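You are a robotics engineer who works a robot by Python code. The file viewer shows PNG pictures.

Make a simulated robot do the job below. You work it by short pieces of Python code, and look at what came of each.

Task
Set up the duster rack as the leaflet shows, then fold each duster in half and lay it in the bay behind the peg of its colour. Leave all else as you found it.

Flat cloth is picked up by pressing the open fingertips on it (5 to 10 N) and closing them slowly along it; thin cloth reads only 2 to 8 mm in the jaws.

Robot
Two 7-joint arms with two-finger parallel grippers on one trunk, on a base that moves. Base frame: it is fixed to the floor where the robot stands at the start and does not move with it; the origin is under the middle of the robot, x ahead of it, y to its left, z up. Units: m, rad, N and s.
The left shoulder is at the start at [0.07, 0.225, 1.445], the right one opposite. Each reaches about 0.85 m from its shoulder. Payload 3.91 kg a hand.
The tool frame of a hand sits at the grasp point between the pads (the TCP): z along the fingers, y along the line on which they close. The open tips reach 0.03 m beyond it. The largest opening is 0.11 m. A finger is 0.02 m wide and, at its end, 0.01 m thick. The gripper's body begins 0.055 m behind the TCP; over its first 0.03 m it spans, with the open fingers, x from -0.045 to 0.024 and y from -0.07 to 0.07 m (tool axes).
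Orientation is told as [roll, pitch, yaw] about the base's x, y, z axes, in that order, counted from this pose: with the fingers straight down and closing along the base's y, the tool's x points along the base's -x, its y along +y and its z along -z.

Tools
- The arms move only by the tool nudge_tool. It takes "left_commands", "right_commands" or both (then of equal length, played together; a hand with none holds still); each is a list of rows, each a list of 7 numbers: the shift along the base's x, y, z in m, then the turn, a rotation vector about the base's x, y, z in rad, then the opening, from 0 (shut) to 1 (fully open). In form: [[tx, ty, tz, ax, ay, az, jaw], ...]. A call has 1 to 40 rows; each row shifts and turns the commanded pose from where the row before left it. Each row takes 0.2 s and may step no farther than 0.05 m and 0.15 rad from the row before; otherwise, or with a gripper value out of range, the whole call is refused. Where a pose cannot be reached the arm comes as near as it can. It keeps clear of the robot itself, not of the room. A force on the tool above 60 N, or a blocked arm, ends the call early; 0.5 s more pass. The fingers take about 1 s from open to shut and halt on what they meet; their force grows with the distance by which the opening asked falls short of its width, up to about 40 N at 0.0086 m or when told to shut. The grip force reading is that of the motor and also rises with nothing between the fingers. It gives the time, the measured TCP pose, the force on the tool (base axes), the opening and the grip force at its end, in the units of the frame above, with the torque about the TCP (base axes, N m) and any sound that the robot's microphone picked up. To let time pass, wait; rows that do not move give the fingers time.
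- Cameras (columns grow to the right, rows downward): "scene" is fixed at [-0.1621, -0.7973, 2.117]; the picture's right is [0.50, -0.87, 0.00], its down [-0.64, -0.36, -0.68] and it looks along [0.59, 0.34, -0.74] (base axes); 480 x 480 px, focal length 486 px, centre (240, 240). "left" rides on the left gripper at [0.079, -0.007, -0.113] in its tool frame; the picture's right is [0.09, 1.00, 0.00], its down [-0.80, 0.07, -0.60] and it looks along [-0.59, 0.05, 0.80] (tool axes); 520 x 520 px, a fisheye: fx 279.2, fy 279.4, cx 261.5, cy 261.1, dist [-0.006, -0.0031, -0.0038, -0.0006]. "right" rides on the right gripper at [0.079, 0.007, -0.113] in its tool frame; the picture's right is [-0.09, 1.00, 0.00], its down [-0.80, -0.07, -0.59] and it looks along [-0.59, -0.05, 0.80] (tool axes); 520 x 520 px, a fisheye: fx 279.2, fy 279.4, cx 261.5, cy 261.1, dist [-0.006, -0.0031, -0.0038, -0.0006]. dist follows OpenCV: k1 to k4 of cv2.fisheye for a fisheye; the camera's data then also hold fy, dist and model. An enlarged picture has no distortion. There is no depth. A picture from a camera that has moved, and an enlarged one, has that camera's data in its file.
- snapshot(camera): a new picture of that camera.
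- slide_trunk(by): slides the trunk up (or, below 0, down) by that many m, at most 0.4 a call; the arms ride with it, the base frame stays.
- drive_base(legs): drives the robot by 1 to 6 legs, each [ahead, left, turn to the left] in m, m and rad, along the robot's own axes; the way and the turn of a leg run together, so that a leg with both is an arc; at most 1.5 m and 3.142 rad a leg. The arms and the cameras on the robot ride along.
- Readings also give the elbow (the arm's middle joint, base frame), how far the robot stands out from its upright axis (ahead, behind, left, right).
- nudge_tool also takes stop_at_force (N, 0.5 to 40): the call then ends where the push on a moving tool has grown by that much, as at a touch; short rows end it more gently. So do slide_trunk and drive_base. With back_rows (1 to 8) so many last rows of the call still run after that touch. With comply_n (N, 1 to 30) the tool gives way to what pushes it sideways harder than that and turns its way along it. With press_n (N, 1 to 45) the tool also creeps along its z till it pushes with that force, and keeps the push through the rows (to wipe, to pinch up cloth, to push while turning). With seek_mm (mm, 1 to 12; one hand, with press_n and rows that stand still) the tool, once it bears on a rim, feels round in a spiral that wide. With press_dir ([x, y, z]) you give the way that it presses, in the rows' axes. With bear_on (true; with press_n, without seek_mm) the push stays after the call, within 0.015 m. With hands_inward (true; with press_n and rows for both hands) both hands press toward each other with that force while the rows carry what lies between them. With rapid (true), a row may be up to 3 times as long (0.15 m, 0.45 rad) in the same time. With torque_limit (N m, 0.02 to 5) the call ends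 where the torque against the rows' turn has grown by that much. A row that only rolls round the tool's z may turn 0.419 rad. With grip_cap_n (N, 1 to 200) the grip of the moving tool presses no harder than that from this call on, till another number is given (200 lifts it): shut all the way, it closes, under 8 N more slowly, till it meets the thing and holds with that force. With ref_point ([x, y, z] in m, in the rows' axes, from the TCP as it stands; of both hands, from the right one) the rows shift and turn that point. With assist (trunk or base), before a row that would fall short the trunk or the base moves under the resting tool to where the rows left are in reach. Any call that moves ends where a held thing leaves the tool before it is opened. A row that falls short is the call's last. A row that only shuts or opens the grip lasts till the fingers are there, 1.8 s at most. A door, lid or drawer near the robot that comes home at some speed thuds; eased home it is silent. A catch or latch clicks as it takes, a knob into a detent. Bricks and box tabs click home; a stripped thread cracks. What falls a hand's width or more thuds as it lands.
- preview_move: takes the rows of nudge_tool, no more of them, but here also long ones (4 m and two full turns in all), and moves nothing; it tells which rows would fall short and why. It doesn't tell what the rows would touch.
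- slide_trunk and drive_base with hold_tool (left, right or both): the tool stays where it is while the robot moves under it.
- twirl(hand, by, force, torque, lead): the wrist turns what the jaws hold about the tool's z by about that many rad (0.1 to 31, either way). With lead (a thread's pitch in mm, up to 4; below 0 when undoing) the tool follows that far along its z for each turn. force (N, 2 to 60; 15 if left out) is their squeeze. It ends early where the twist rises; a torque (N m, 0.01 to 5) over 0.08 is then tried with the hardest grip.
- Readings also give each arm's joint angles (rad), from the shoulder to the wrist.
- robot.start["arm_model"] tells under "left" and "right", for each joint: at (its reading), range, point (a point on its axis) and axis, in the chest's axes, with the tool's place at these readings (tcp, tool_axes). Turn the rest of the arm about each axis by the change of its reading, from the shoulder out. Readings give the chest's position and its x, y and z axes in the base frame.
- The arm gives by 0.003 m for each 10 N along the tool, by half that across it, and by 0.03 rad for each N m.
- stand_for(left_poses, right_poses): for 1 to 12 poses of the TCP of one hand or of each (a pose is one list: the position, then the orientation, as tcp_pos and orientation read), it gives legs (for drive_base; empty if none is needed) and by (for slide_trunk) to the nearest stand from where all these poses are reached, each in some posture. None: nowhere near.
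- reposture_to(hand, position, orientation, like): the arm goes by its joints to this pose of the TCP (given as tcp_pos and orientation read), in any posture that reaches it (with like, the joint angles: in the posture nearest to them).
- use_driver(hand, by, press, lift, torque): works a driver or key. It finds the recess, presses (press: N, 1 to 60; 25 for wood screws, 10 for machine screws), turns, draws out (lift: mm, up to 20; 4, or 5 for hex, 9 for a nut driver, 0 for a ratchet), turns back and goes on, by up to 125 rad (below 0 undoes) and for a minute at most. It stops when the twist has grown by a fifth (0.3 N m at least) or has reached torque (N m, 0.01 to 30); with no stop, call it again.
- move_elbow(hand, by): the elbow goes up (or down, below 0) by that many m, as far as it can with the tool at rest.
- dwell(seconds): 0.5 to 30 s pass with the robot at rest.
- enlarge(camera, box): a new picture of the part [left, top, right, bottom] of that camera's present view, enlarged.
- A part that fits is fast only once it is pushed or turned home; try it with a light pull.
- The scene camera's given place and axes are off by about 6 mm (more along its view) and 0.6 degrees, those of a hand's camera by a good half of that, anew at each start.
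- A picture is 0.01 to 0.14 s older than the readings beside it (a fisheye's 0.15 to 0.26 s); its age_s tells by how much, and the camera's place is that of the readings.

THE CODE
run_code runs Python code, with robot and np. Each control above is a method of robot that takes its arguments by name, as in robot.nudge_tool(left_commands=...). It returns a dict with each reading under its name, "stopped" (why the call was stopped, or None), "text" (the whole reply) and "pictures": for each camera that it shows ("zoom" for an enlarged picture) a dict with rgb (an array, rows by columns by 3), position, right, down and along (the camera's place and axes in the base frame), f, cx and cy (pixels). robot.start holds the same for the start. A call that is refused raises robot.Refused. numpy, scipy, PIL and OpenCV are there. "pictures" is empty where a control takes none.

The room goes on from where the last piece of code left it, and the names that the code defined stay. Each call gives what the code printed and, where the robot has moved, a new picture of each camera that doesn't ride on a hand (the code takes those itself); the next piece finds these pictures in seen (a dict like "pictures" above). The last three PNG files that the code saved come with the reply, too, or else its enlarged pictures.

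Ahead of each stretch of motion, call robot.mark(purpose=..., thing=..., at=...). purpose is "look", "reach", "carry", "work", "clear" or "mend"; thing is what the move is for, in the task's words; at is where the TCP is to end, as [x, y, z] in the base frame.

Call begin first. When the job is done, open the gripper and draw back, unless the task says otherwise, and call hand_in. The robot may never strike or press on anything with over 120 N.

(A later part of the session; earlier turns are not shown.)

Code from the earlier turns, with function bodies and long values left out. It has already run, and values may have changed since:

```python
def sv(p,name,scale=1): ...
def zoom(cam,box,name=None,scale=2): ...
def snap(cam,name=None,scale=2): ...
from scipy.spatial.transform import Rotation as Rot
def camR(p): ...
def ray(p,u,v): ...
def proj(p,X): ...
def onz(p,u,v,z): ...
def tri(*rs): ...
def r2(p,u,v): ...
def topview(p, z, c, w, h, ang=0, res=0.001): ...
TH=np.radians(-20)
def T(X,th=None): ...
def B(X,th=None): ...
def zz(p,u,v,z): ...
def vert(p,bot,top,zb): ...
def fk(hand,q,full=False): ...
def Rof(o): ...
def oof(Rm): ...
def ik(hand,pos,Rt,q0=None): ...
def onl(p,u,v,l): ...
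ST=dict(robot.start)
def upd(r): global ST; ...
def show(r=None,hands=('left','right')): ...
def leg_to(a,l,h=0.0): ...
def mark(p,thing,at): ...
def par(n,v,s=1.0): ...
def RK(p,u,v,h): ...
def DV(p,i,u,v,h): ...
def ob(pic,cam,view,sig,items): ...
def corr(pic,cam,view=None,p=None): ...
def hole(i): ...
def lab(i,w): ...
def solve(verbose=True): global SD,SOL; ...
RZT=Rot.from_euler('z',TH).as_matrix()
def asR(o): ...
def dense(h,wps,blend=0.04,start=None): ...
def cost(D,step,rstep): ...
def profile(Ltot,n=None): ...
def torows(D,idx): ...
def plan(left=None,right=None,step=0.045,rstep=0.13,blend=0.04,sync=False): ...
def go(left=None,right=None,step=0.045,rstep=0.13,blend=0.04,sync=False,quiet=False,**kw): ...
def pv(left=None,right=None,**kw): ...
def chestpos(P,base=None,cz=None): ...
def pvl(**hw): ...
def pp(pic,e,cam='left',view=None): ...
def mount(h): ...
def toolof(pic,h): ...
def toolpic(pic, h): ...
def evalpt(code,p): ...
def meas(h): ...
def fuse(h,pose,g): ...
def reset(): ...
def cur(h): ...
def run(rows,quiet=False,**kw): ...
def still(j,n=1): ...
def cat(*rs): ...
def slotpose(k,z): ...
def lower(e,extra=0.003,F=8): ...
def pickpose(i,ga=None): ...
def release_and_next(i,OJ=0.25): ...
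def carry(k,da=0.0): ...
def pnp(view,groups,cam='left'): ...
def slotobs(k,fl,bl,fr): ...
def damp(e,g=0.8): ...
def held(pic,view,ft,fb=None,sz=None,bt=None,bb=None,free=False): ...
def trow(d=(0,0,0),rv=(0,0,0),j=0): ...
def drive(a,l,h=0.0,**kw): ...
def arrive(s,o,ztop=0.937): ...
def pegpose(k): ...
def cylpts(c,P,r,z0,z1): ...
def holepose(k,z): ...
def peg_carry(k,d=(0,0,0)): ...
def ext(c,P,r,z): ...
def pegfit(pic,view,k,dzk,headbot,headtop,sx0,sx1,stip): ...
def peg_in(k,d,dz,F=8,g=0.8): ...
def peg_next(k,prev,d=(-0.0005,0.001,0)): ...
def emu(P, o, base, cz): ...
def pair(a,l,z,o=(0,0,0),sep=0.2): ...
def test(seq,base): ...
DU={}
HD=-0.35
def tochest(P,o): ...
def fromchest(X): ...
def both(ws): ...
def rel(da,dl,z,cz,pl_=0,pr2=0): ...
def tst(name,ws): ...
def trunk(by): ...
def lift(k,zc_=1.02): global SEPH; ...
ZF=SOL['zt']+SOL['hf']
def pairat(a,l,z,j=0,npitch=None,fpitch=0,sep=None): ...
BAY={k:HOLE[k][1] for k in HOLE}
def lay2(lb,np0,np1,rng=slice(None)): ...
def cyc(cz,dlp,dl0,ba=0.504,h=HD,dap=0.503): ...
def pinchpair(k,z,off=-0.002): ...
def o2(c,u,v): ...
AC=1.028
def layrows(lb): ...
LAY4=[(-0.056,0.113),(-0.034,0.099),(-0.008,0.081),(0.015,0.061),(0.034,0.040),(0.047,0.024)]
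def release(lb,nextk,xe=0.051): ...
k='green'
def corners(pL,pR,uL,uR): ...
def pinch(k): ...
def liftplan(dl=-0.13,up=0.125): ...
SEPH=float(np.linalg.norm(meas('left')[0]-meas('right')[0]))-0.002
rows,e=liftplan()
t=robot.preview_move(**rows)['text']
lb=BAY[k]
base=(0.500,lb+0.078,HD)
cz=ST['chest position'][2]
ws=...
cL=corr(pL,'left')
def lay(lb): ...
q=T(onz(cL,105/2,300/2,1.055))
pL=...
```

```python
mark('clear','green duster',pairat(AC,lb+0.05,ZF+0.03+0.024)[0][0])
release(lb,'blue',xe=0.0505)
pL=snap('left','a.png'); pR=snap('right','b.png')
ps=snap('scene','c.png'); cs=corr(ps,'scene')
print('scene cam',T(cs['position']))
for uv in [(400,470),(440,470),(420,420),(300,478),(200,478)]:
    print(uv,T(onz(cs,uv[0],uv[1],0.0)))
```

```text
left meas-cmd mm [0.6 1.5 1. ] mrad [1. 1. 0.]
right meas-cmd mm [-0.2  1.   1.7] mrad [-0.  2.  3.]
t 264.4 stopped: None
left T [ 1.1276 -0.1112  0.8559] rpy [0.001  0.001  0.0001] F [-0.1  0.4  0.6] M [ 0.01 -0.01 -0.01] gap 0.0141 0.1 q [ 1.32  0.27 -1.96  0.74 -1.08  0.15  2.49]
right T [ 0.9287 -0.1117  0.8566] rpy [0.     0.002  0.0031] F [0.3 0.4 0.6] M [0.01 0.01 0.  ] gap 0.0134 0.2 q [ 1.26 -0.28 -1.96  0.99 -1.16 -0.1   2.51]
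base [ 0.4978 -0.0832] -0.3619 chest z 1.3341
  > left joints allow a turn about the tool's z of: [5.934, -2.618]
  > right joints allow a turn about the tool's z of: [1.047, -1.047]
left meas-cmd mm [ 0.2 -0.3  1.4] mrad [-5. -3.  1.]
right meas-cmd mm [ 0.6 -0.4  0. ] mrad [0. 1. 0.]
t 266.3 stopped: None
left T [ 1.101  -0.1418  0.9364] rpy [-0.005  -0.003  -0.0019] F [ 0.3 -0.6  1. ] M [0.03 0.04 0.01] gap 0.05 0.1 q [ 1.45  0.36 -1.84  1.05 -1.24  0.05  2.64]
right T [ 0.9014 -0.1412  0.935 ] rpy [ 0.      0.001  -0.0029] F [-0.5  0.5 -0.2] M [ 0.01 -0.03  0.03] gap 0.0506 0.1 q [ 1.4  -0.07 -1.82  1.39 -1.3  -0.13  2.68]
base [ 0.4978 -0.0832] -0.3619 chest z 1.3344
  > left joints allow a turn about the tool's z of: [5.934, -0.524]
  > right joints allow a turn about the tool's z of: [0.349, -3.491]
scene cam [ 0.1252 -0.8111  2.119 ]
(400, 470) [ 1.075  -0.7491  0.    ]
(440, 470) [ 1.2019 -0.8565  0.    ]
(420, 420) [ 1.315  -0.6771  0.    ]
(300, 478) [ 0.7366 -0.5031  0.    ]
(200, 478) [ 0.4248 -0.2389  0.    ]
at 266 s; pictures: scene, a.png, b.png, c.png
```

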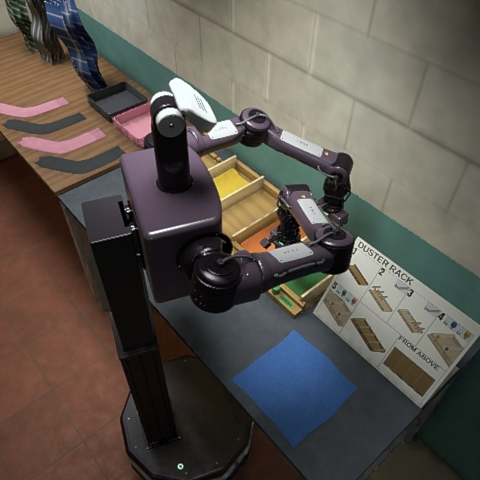

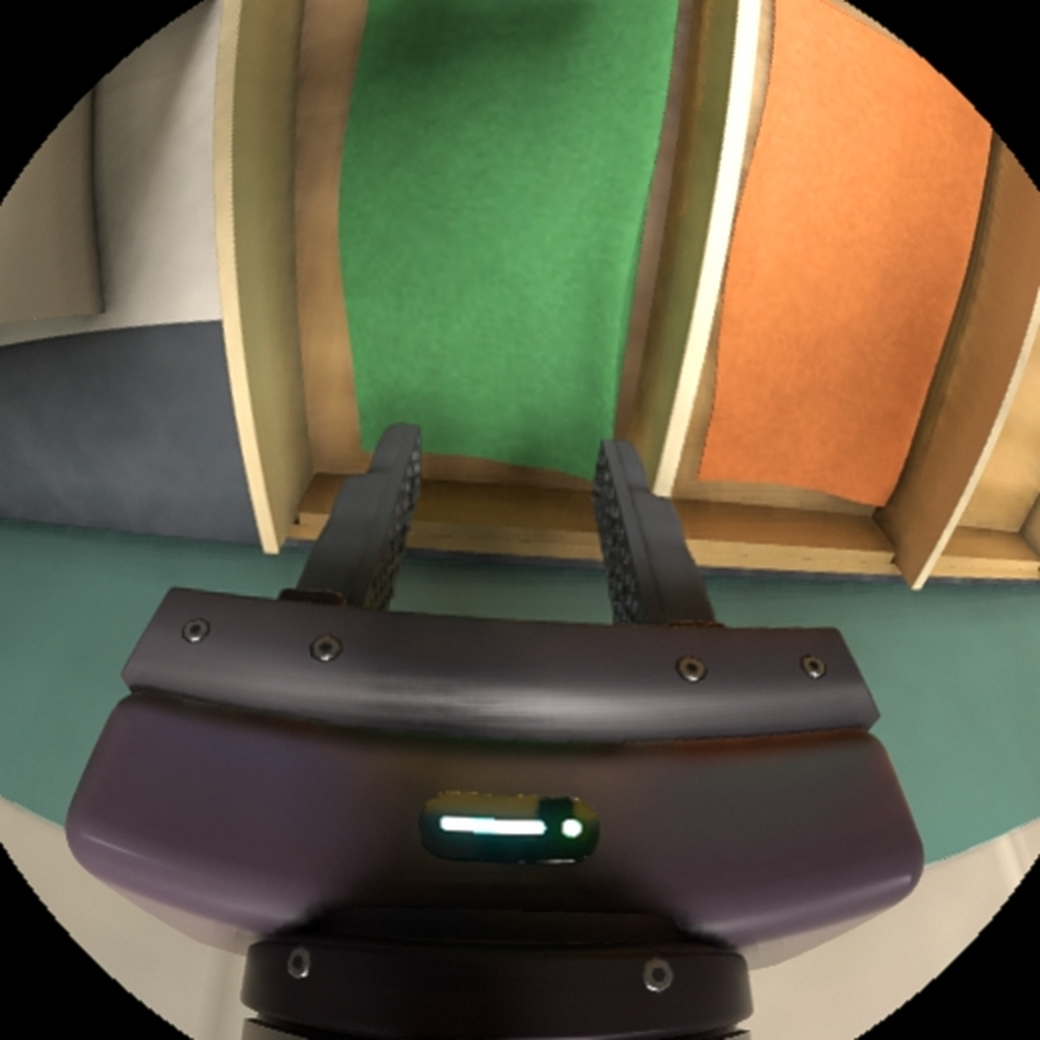

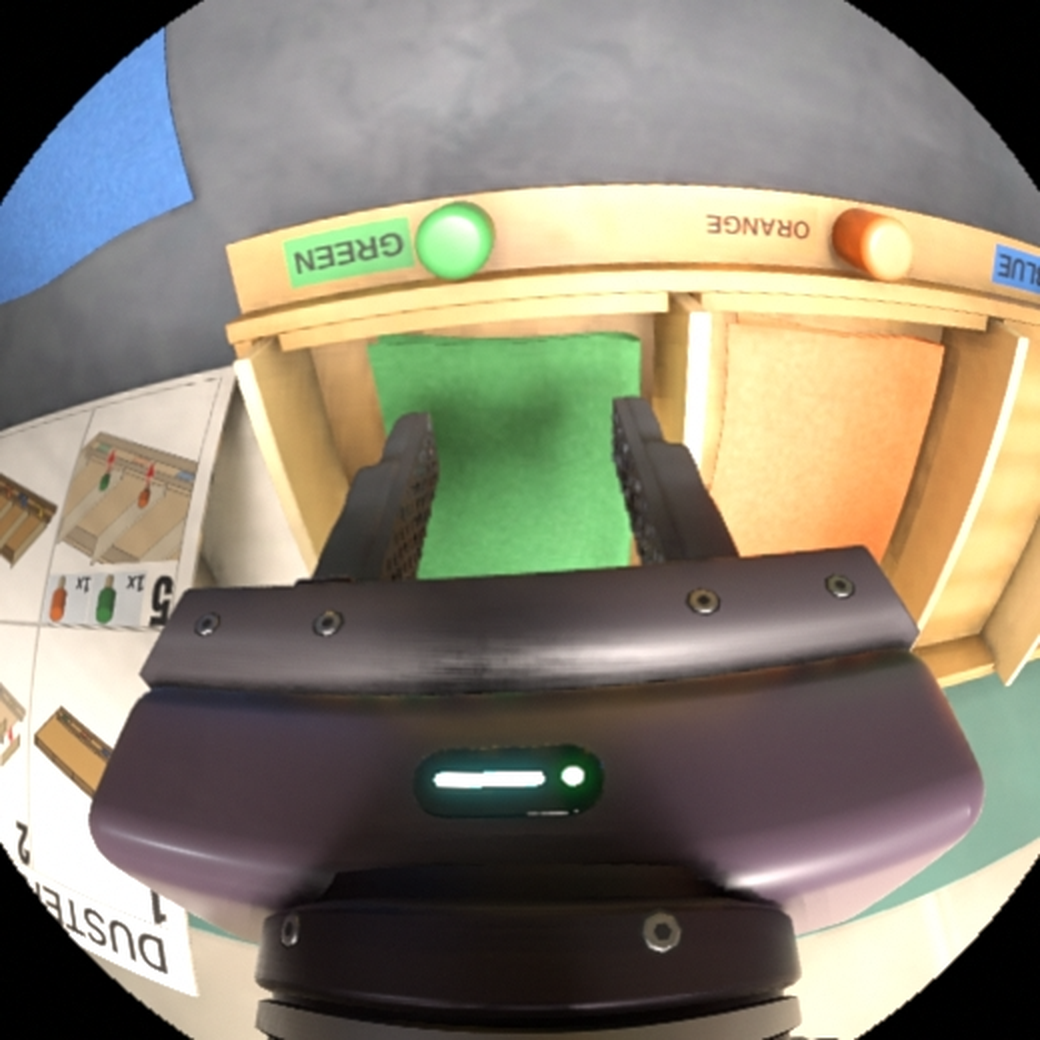

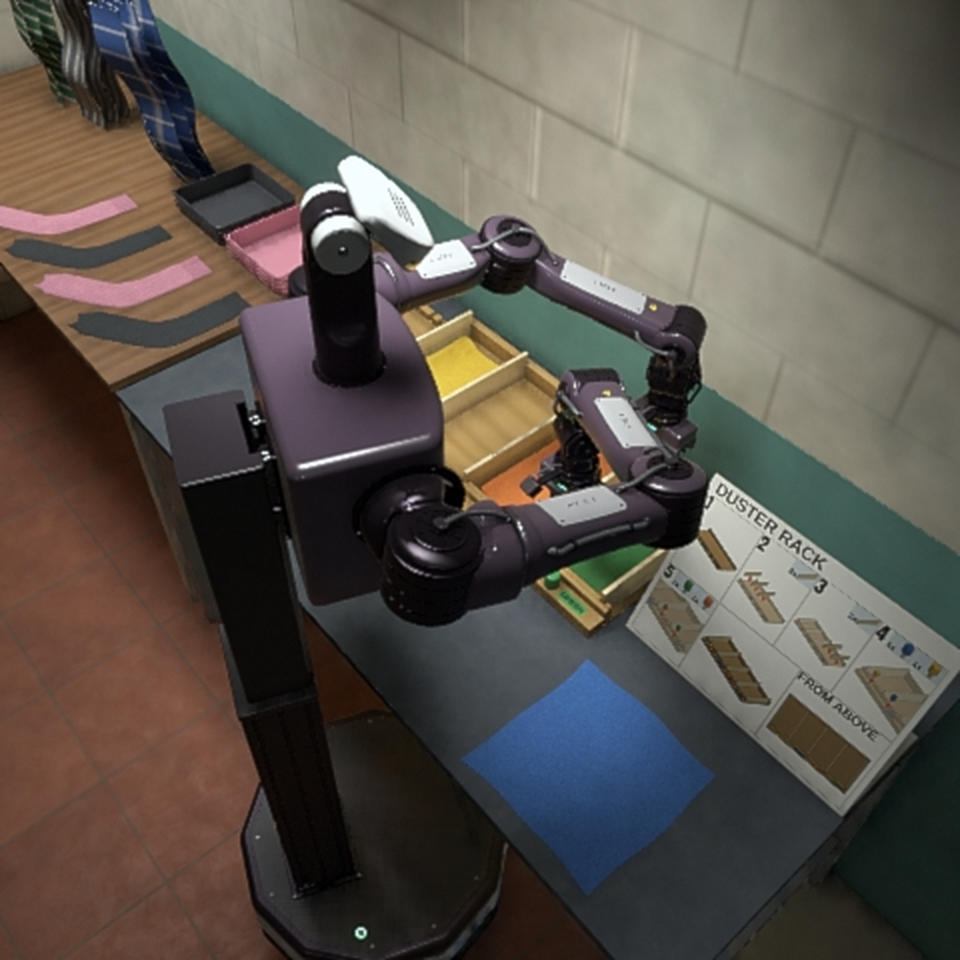

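```python
cR=corr(pR,'right'); P0,R0=meas('right')
def camat(P,yaw):
    R1=asR([0,0,yaw]); dR=RZT@R1@R0.T@RZT.T
    q=dict(cR); q['position']=B(np.array(P))+dR@(np.array(cR['position'])-B(P0))
    for kk in('right','down','along'): q[kk]=dR@np.array(cR[kk])
    return q
for P,yw,uvs in [((0.5847,0.1688,0.9355),-0.061,[(90,110),(133,290)]),((0.611,0.0987,1.021),0.002,[(142,55),(163,222)]),((0.5897,0.3987,1.0263),0.001,[(58,130),(82,280)]),((0.5788,0.1776,0.821),-0.052,[(58,140),(103,312)])]:
    q=camat(P,yw); print([T(onz(q,u/2,v/2,0.0)).round(3) for u,v in uvs])
z=zoom('scene',[340,380,440,480],'a.png',2)
for cam in ('left','right'):
    sv(robot.start['pictures'][cam],'b.png' if cam=='left' else 'c.png',2) if cam in robot.start['pictures'] else None
print(ST['stands out'])
```

```text
[array([ 0.074, -0.685,  0.   ]), array([ 0.533, -0.688,  0.   ])]
[array([ 0.055, -0.684,  0.   ]), array([ 0.487, -0.693,  0.   ])]
[array([ 0.098, -0.682,  0.   ]), array([ 0.521, -0.698,  0.   ])]
[array([ 0.139, -0.689,  0.   ]), array([ 0.548, -0.685,  0.   ])]
[0.637, 0.265, 0.391, 0.283]
at 266 s; pictures: a.png, b.png, c.png
```

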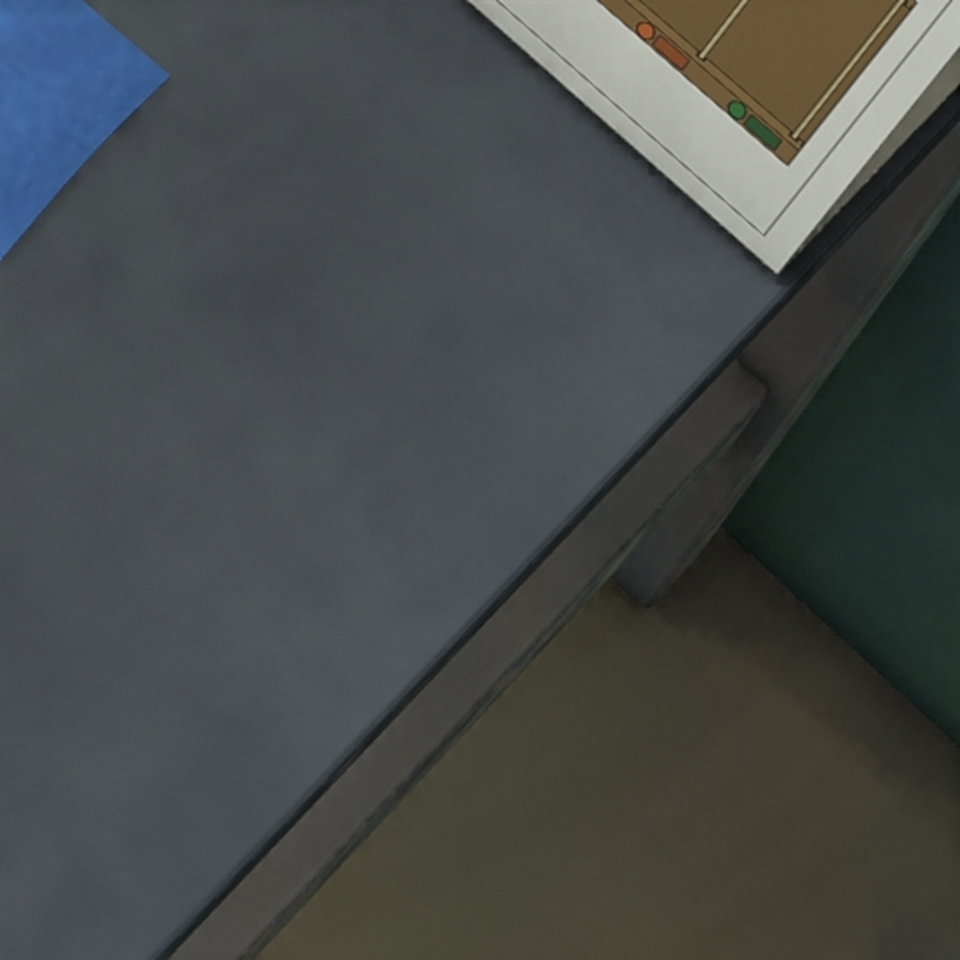

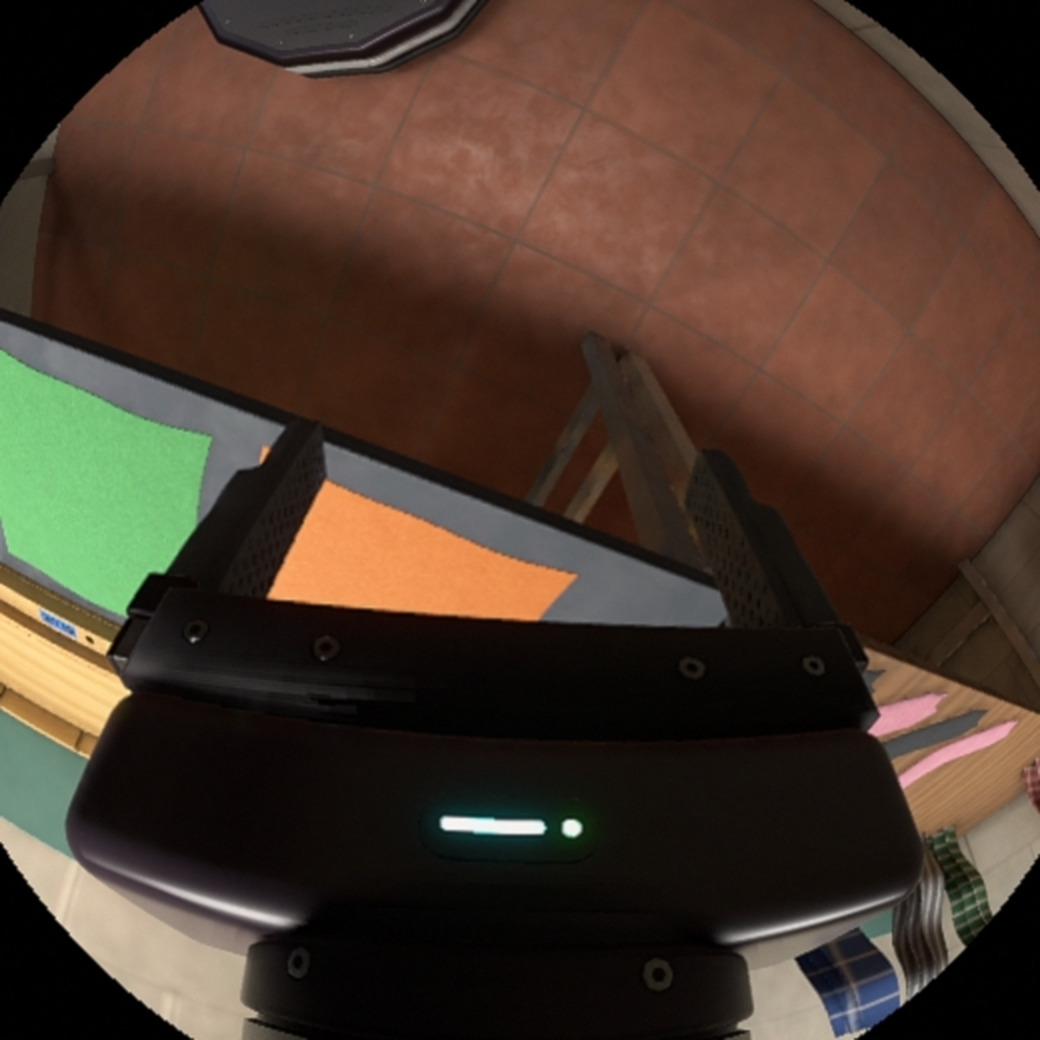

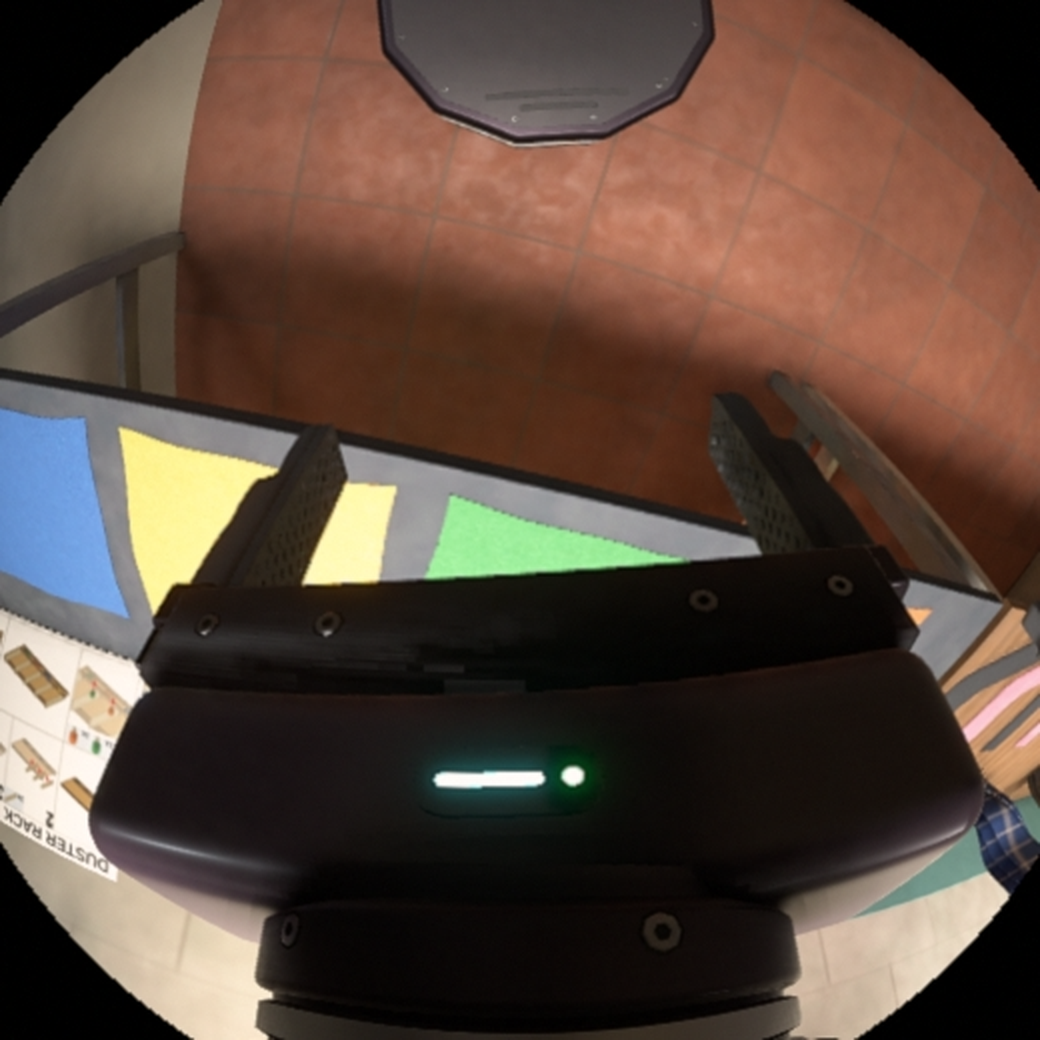

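```python
def drive_via(pts):
    b=np.array(ST['robot x, y, heading'],float); legs=[]
    for a,l,h in pts:
        tgt=B([a,l,0])[:2]; w=(TH+h)-b[2]
        d=Rot.from_euler('z',-b[2]).apply([*(tgt-b[:2]),0])[:2]
        if abs(w)>1e-6:
            V=np.array([[np.sin(w)/w,-(1-np.cos(w))/w],[(1-np.cos(w))/w,np.sin(w)/w]]); d=np.linalg.solve(V,d)
        legs.append([float(d[0]),float(d[1]),float(w)]); b=np.array([*tgt,TH+h])
    r=upd(robot.drive_base(legs=legs)); reset(); show(r); return r
k='blue'
pl,pr=pinchpair(k,0.826,-0.004)
mark('reach','blue duster',pl[0])
r=drive_via([(0.28,-0.125,-0.356),(DU[k][0]-0.498,DU[k][1]+0.054,HD)])
pL=snap('left','a.png'); pR=snap('right','b.png')
```

```text
t 270.0 stopped: None
left T [ 0.7849 -0.4269  0.9371] rpy [-0.004  -0.002   0.0191] F [-0.   0.1  0.4] M [ 0.02 -0.02  0.01] gap 0.05 0.0 q [ 1.45  0.36 -1.84  1.05 -1.24  0.05  2.64]
right T [ 0.586  -0.4332  0.9343] rpy [-0.002   0.      0.0181] F [-0.4 -0.5 -0.4] M [0.03 0.01 0.02] gap 0.0506 0.0 q [ 1.4  -0.07 -1.82  1.39 -1.31 -0.13  2.68]
base [ 0.1867 -0.3812] -0.3389 chest z 1.3319
at 270 s; pictures: scene, a.png, b.png
```

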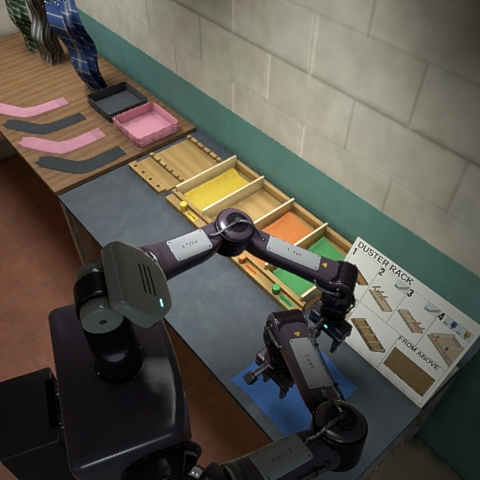

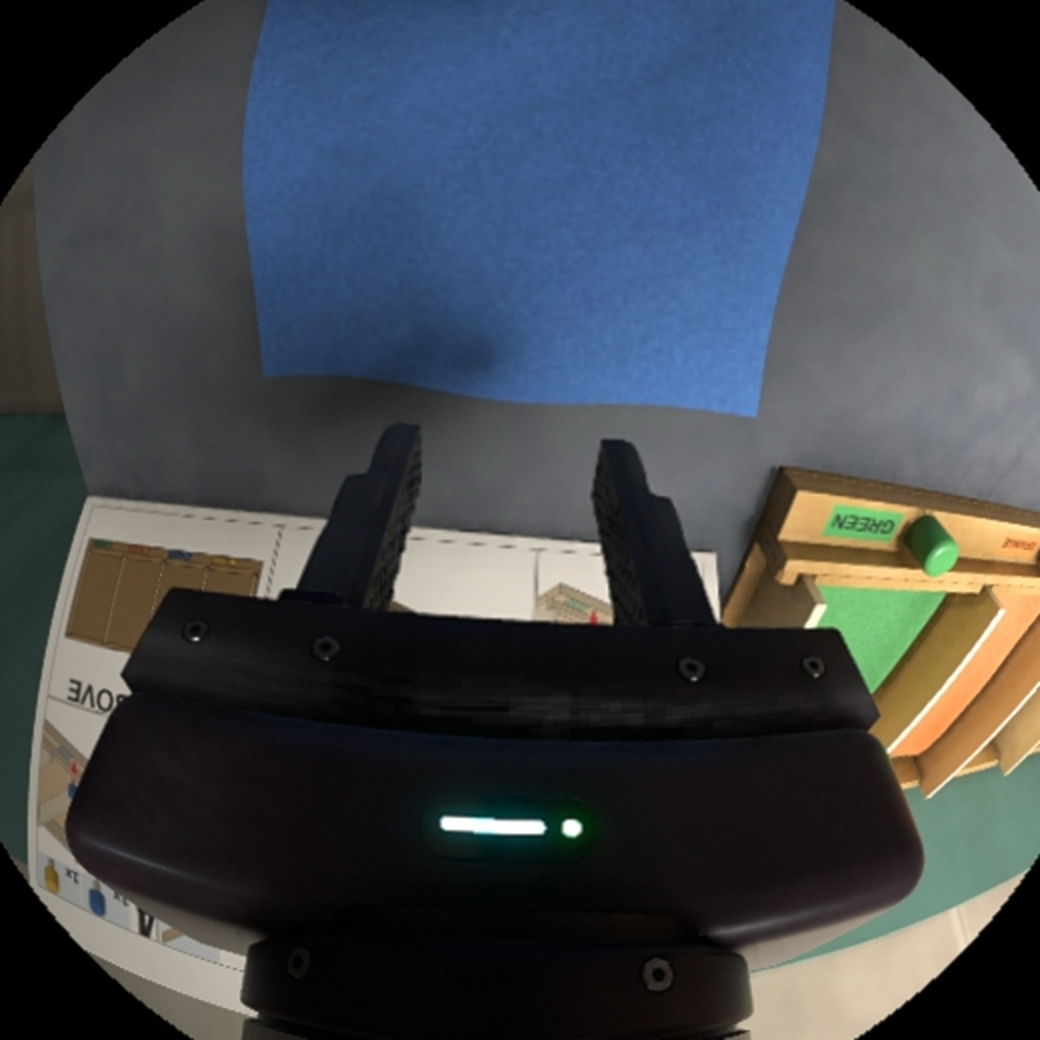

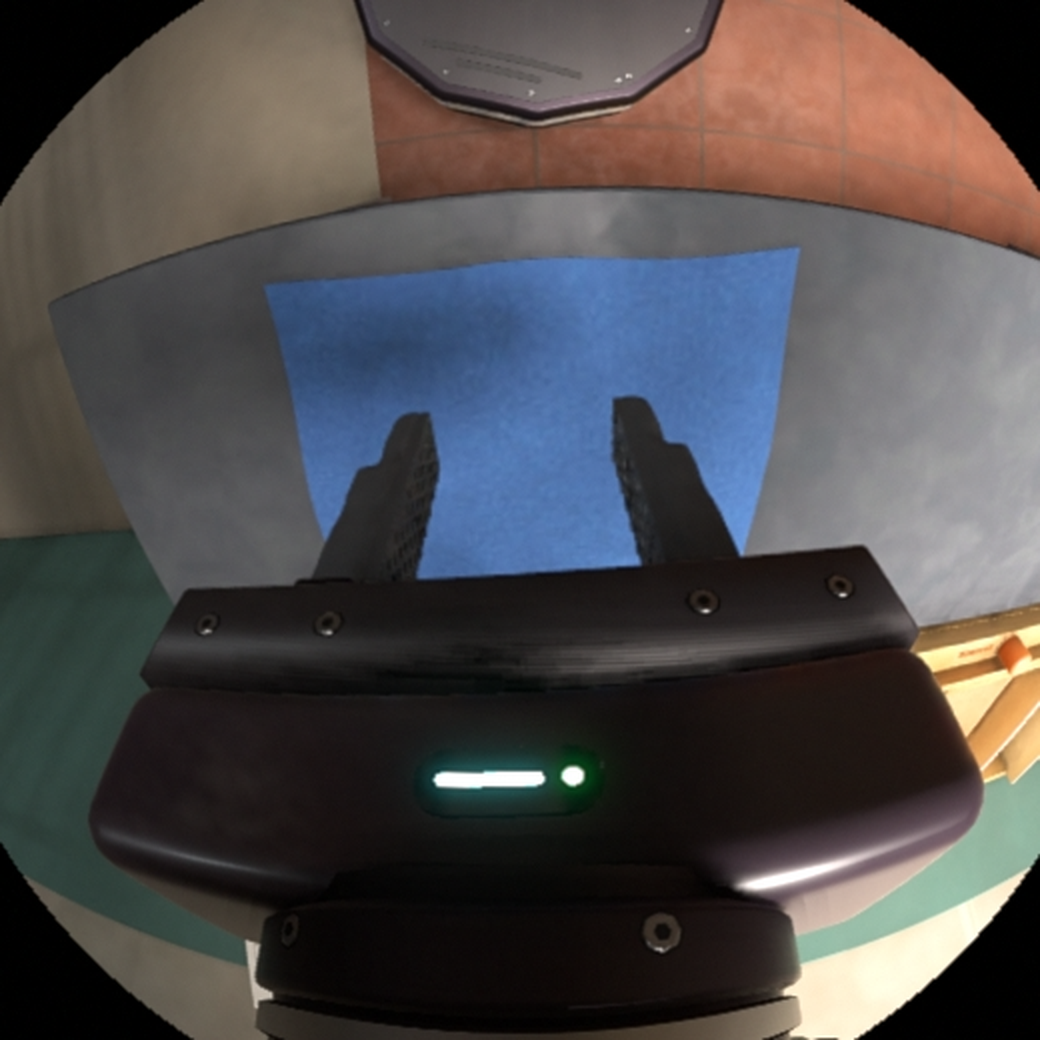

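```python
g=corners(pL,pR,[(264,376),(757,417)],[(264,284),(801,247)])
assert np.abs(np.array(g)-np.array(DU[k]))[:2].max()<0.006
DU[k]=tuple((np.array(g)*0.7+np.array(DU[k])*0.3).tolist())
pl,pr=pinchpair(k,0.826,-0.004); print(pl,pr)
t=pvl(left=[(pl[0],pl[1]),(pl[0]-[0,0,0.015],pl[1])],right=[(pr[0],pr[1]),(pr[0]-[0,0,0.015],pr[1])]); print(t)
assert 'every row' in t
pinch(k)
pL=snap('left','a.png'); pR=snap('right','b.png')
```

```text
[[ 0.811  -0.5577  0.7935]
 [ 0.8078 -0.2958  0.7935]
 [ 0.5475 -0.5538  0.7935]
 [ 0.5436 -0.2958  0.7935]]
centre [ 0.6775 -0.4258  0.7935] yaw -0.007250205836648535 0.26389446509253883 was (np.float64(0.6809910172443687), np.float64(-0.4252562285866069), np.float64(-0.00307101617821537))
(array([ 0.7785, -0.4302,  0.826 ]), [0, 0, -0.0059964489391185856]) (array([ 0.5785, -0.429 ,  0.826 ]), [0, 0, -0.0059964489391185856])
every row is in reach
left meas-cmd mm [ 3.7  0.9 -2.2] mrad [1. 2. 0.]
right meas-cmd mm [0.6 1.2 1.2] mrad [0. 3. 2.]
t 271.5 stopped: None
left T [ 0.7822 -0.4294  0.8238] rpy [ 0.001   0.002  -0.0059] F [0.  0.5 0.1] M [-0.01 -0.   -0.02] gap 0.05 0.1 q [ 1.23  0.18 -1.91  0.68 -1.07  0.08  2.48]
right T [ 0.5791 -0.4278  0.8272] rpy [ 0.      0.003  -0.0039] F [-0.3  1.4  0.6] M [-0.02 -0.01  0.02] gap 0.0506 0.1 q [ 1.21 -0.15 -1.98  1.15 -1.11 -0.19  2.57]
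base [ 0.1868 -0.3813] -0.3369 chest z 1.332
  > left joints allow a turn about the tool's z of: [5.934, -2.618]
  > right joints allow a turn about the tool's z of: [1.222, -2.094]
left meas-cmd mm [ 1.9  1.  -3.2] mrad [-0. -1.  2.]
right meas-cmd mm [ 1.4  3.1 -4.5] mrad [0. 2. 2.]
t 272.8 stopped: None
left T [ 0.7814 -0.429   0.8222] rpy [ 0.     -0.001  -0.0039] F [-1.1  1.3  8.6] M [-0.01 -0.   -0.03] gap 0.05 0.0 q [ 1.23  0.16 -1.91  0.65 -1.06  0.09  2.47]
right T [ 0.58   -0.4256  0.8218] rpy [ 0.      0.003  -0.0039] F [-1.7 -0.6  7.3] M [ 0.    0.08 -0.02] gap 0.0506 0.2 q [ 1.2  -0.16 -1.98  1.12 -1.1  -0.19  2.55]
base [ 0.1868 -0.3813] -0.3369 chest z 1.3322
  > left joints allow a turn about the tool's z of: [5.934, -2.793]
  > right joints allow a turn about the tool's z of: [1.396, -1.92]
left meas-cmd mm [2.  0.6 0.2] mrad [ 6. -2. -3.]
right meas-cmd mm [-1.1 -0.9  0.4] mrad [-0. -1. -2.]
t 282.4 stopped: None
left T [ 0.7834 -0.4284  0.8224] rpy [ 0.006  -0.003  -0.0069] F [-1.   3.6  6. ] M [ 0.04 -0.01 -0.05] gap 0.0025 19.4 q [ 1.22  0.17 -1.9   0.66 -1.06  0.07  2.47]
right T [ 0.5789 -0.4265  0.8222] rpy [ 0.      0.002  -0.0059] F [ 0.2 -0.   7. ] M [0.04 0.06 0.  ] gap 0.0025 39.6 q [ 1.19 -0.16 -1.98  1.12 -1.1  -0.2   2.55]
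base [ 0.1868 -0.3813] -0.3369 chest z 1.3329
  > left joints allow a turn about the tool's z of: [5.934, -2.793]
  > right joints allow a turn about the tool's z of: [1.396, -1.92]
at 282 s; pictures: scene, a.png, b.png
```

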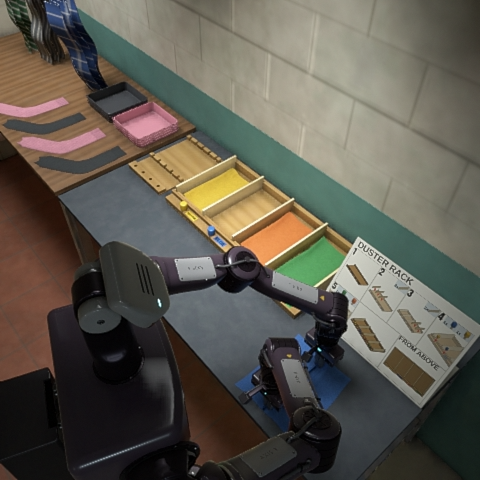

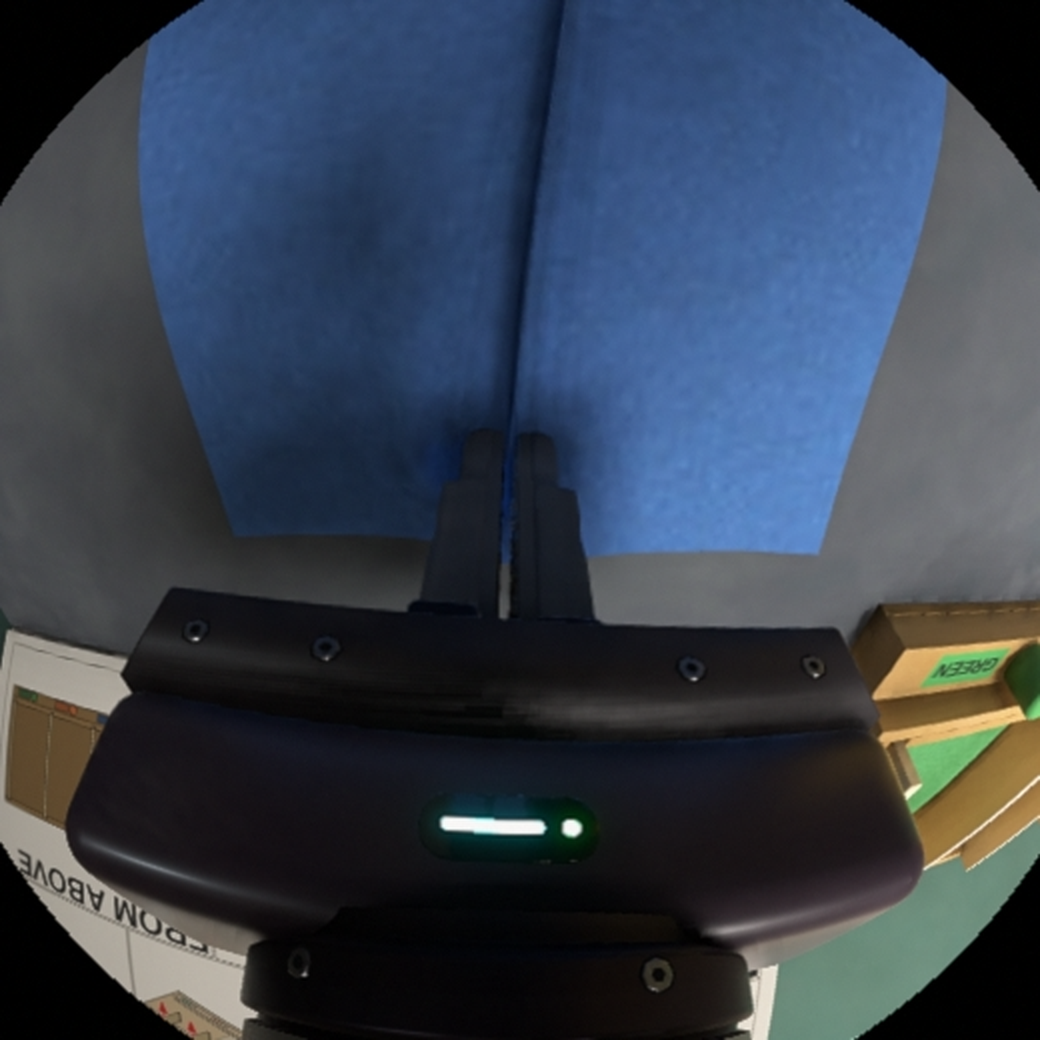

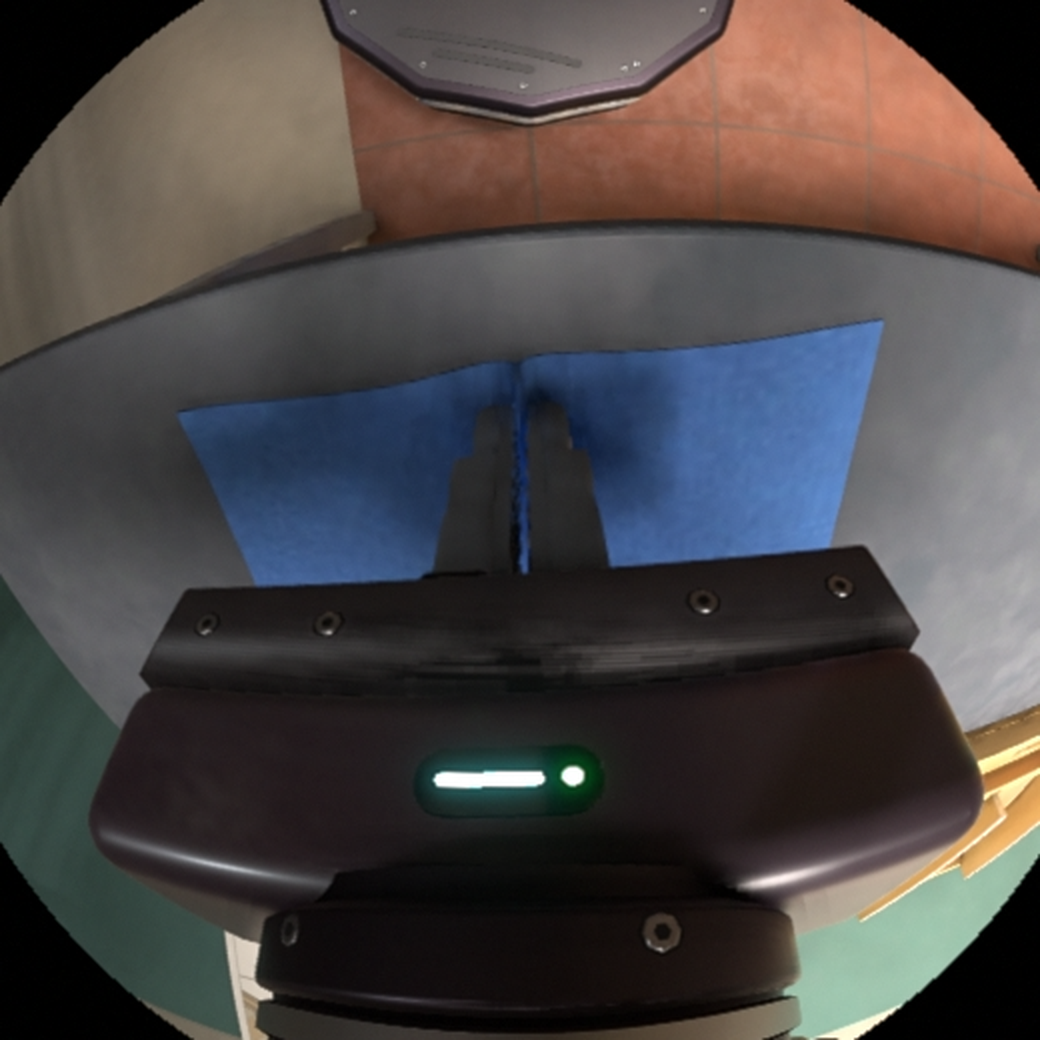

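```python
cL=corr(pL,'left'); cR=corr(pR,'right')
for c_,uv,h in [(cL,(236,536),'left'),(cL,(818,553),'left'),(cR,(178,411),'right'),(cR,(883,320),'right')]:
    print(T(onz(c_,uv[0]/2,uv[1]/2,0.7935))-meas(h)[0])
z=zoom('left',[170,140,350,320],'a.png',2)
im=np.clip(z['rgb'].astype(float)*2.0,0,255).astype(np.uint8)
from PIL import Image
Image.fromarray(im).resize((1040,1040),Image.LANCZOS).save('a.png')
print(ST['text'])
```

```text
[ 0.0339 -0.0961 -0.0289]
[ 0.0254  0.1148 -0.0289]
[-0.0234 -0.1069 -0.0287]
[-0.034   0.1113 -0.0287]
time_s: 282.4
left_tcp_pos: [0.5896, -0.6705, 0.8224]
left_orientation: [0.006, -0.003, -0.356]
left_ft_force: [0.3, 3.7, 6.0]
left_mean force: [-0.45, 1.94, 7.05]
left_torque: [0.04, -0.02, -0.05]
left_finger_gap: 0.0025
left_grasp_force: 19.4
left_joint angles: [1.223, 0.173, -1.897, 0.661, -1.063, 0.068, 2.47]
left_elbow: [0.4721, -0.4421, 1.2226]
right_tcp_pos: [0.3981, -0.5988, 0.8222]
right_orientation: [0.0, 0.002, -0.355]
right_ft_force: [0.2, -0.1, 7.0]
right_mean force: [0.13, 0.12, 6.88]
right_torque: [0.06, 0.04, 0.0]
right_finger_gap: 0.0025
right_grasp_force: 39.6
right_joint angles: [1.192, -0.159, -1.979, 1.121, -1.101, -0.195, 2.55]
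right_elbow: [0.2015, -0.7598, 1.2175]
left joints allow a turn about the tool's z of: [5.934, -2.793]
right joints allow a turn about the tool's z of: [1.396, -1.92]
trunk travel left (down, up): [-0.828, 0.112]
robot x, y, heading: [0.0451, -0.4222, -0.686]
stands out: [0.633, 0.265, 0.335, 0.287]
chest position: [0.0433, -0.4245, 1.3329]
chest axes: [[0.7733, -0.634, -0.0032], [0.634, 0.7733, -0.001], [0.0031, -0.0013, 1.0]]
at 282 s; pictures: a.png
```

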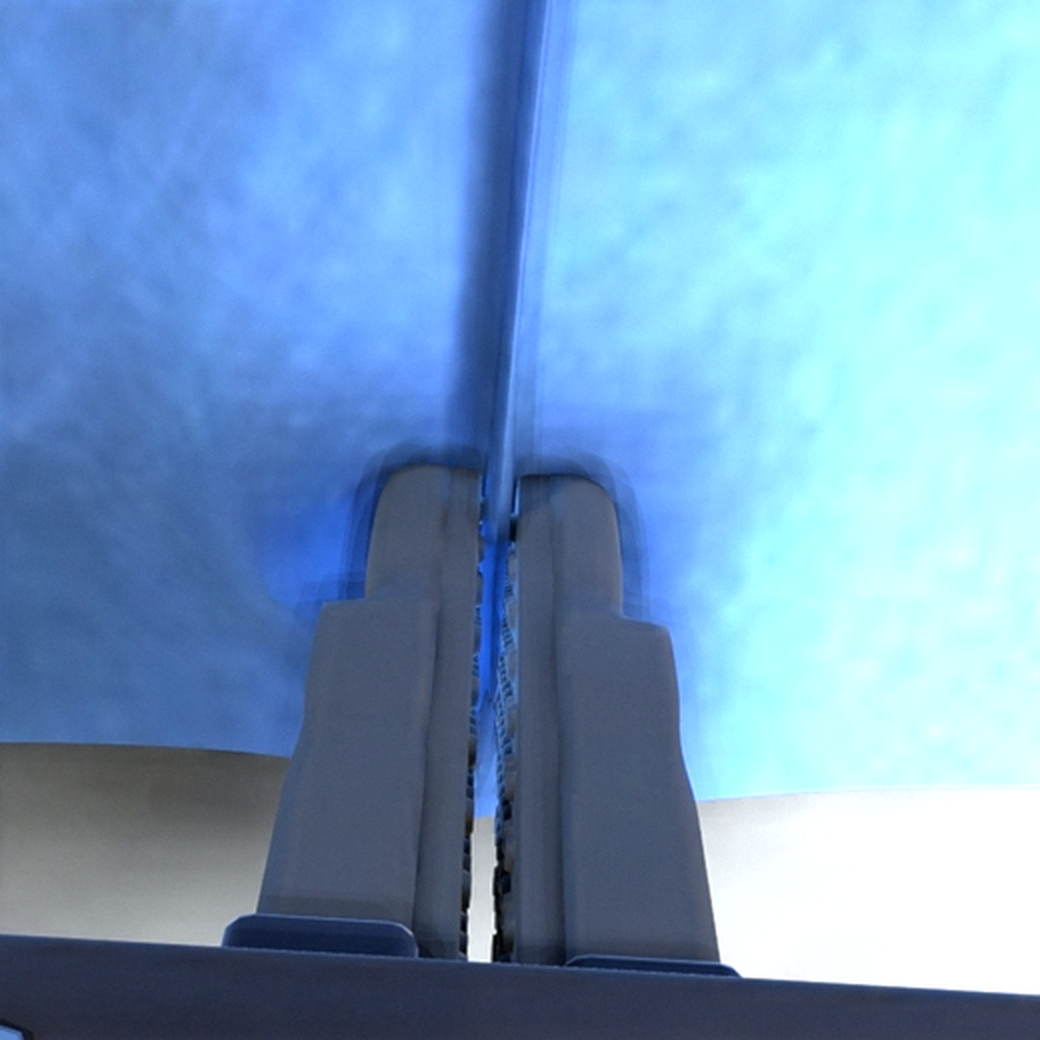

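```python
r=run({'left_commands':still(0,3),'right_commands':still(0,3)})
pL=snap('left','a.png'); pR=snap('right','b.png')
z=zoom('left',[170,140,350,320],'c.png',2)
```

```text
left meas-cmd mm [0. 0. 0.] mrad [0. 0. 0.]
right meas-cmd mm [0. 0. 0.] mrad [-0. -0.  0.]
t 283.1 stopped: None
left T [ 0.7834 -0.4284  0.8224] rpy [ 0.006  -0.003  -0.0069] F [-2.1  1.8  6.4] M [ 0.02 -0.03  0.02] gap 0.0025 19.9 q [ 1.22  0.17 -1.9   0.66 -1.06  0.07  2.47]
right T [ 0.5789 -0.4265  0.8222] rpy [ 0.      0.002  -0.0059] F [-0.6  1.6  6.3] M [0.   0.05 0.02] gap 0.0025 40.5 q [ 1.19 -0.16 -1.98  1.12 -1.1  -0.2   2.55]
base [ 0.1868 -0.3813] -0.3369 chest z 1.3329
  > left joints allow a turn about the tool's z of: [5.934, -2.793]
  > right joints allow a turn about the tool's z of: [1.396, -1.92]
at 283 s; pictures: scene, a.png, b.png, c.png
```

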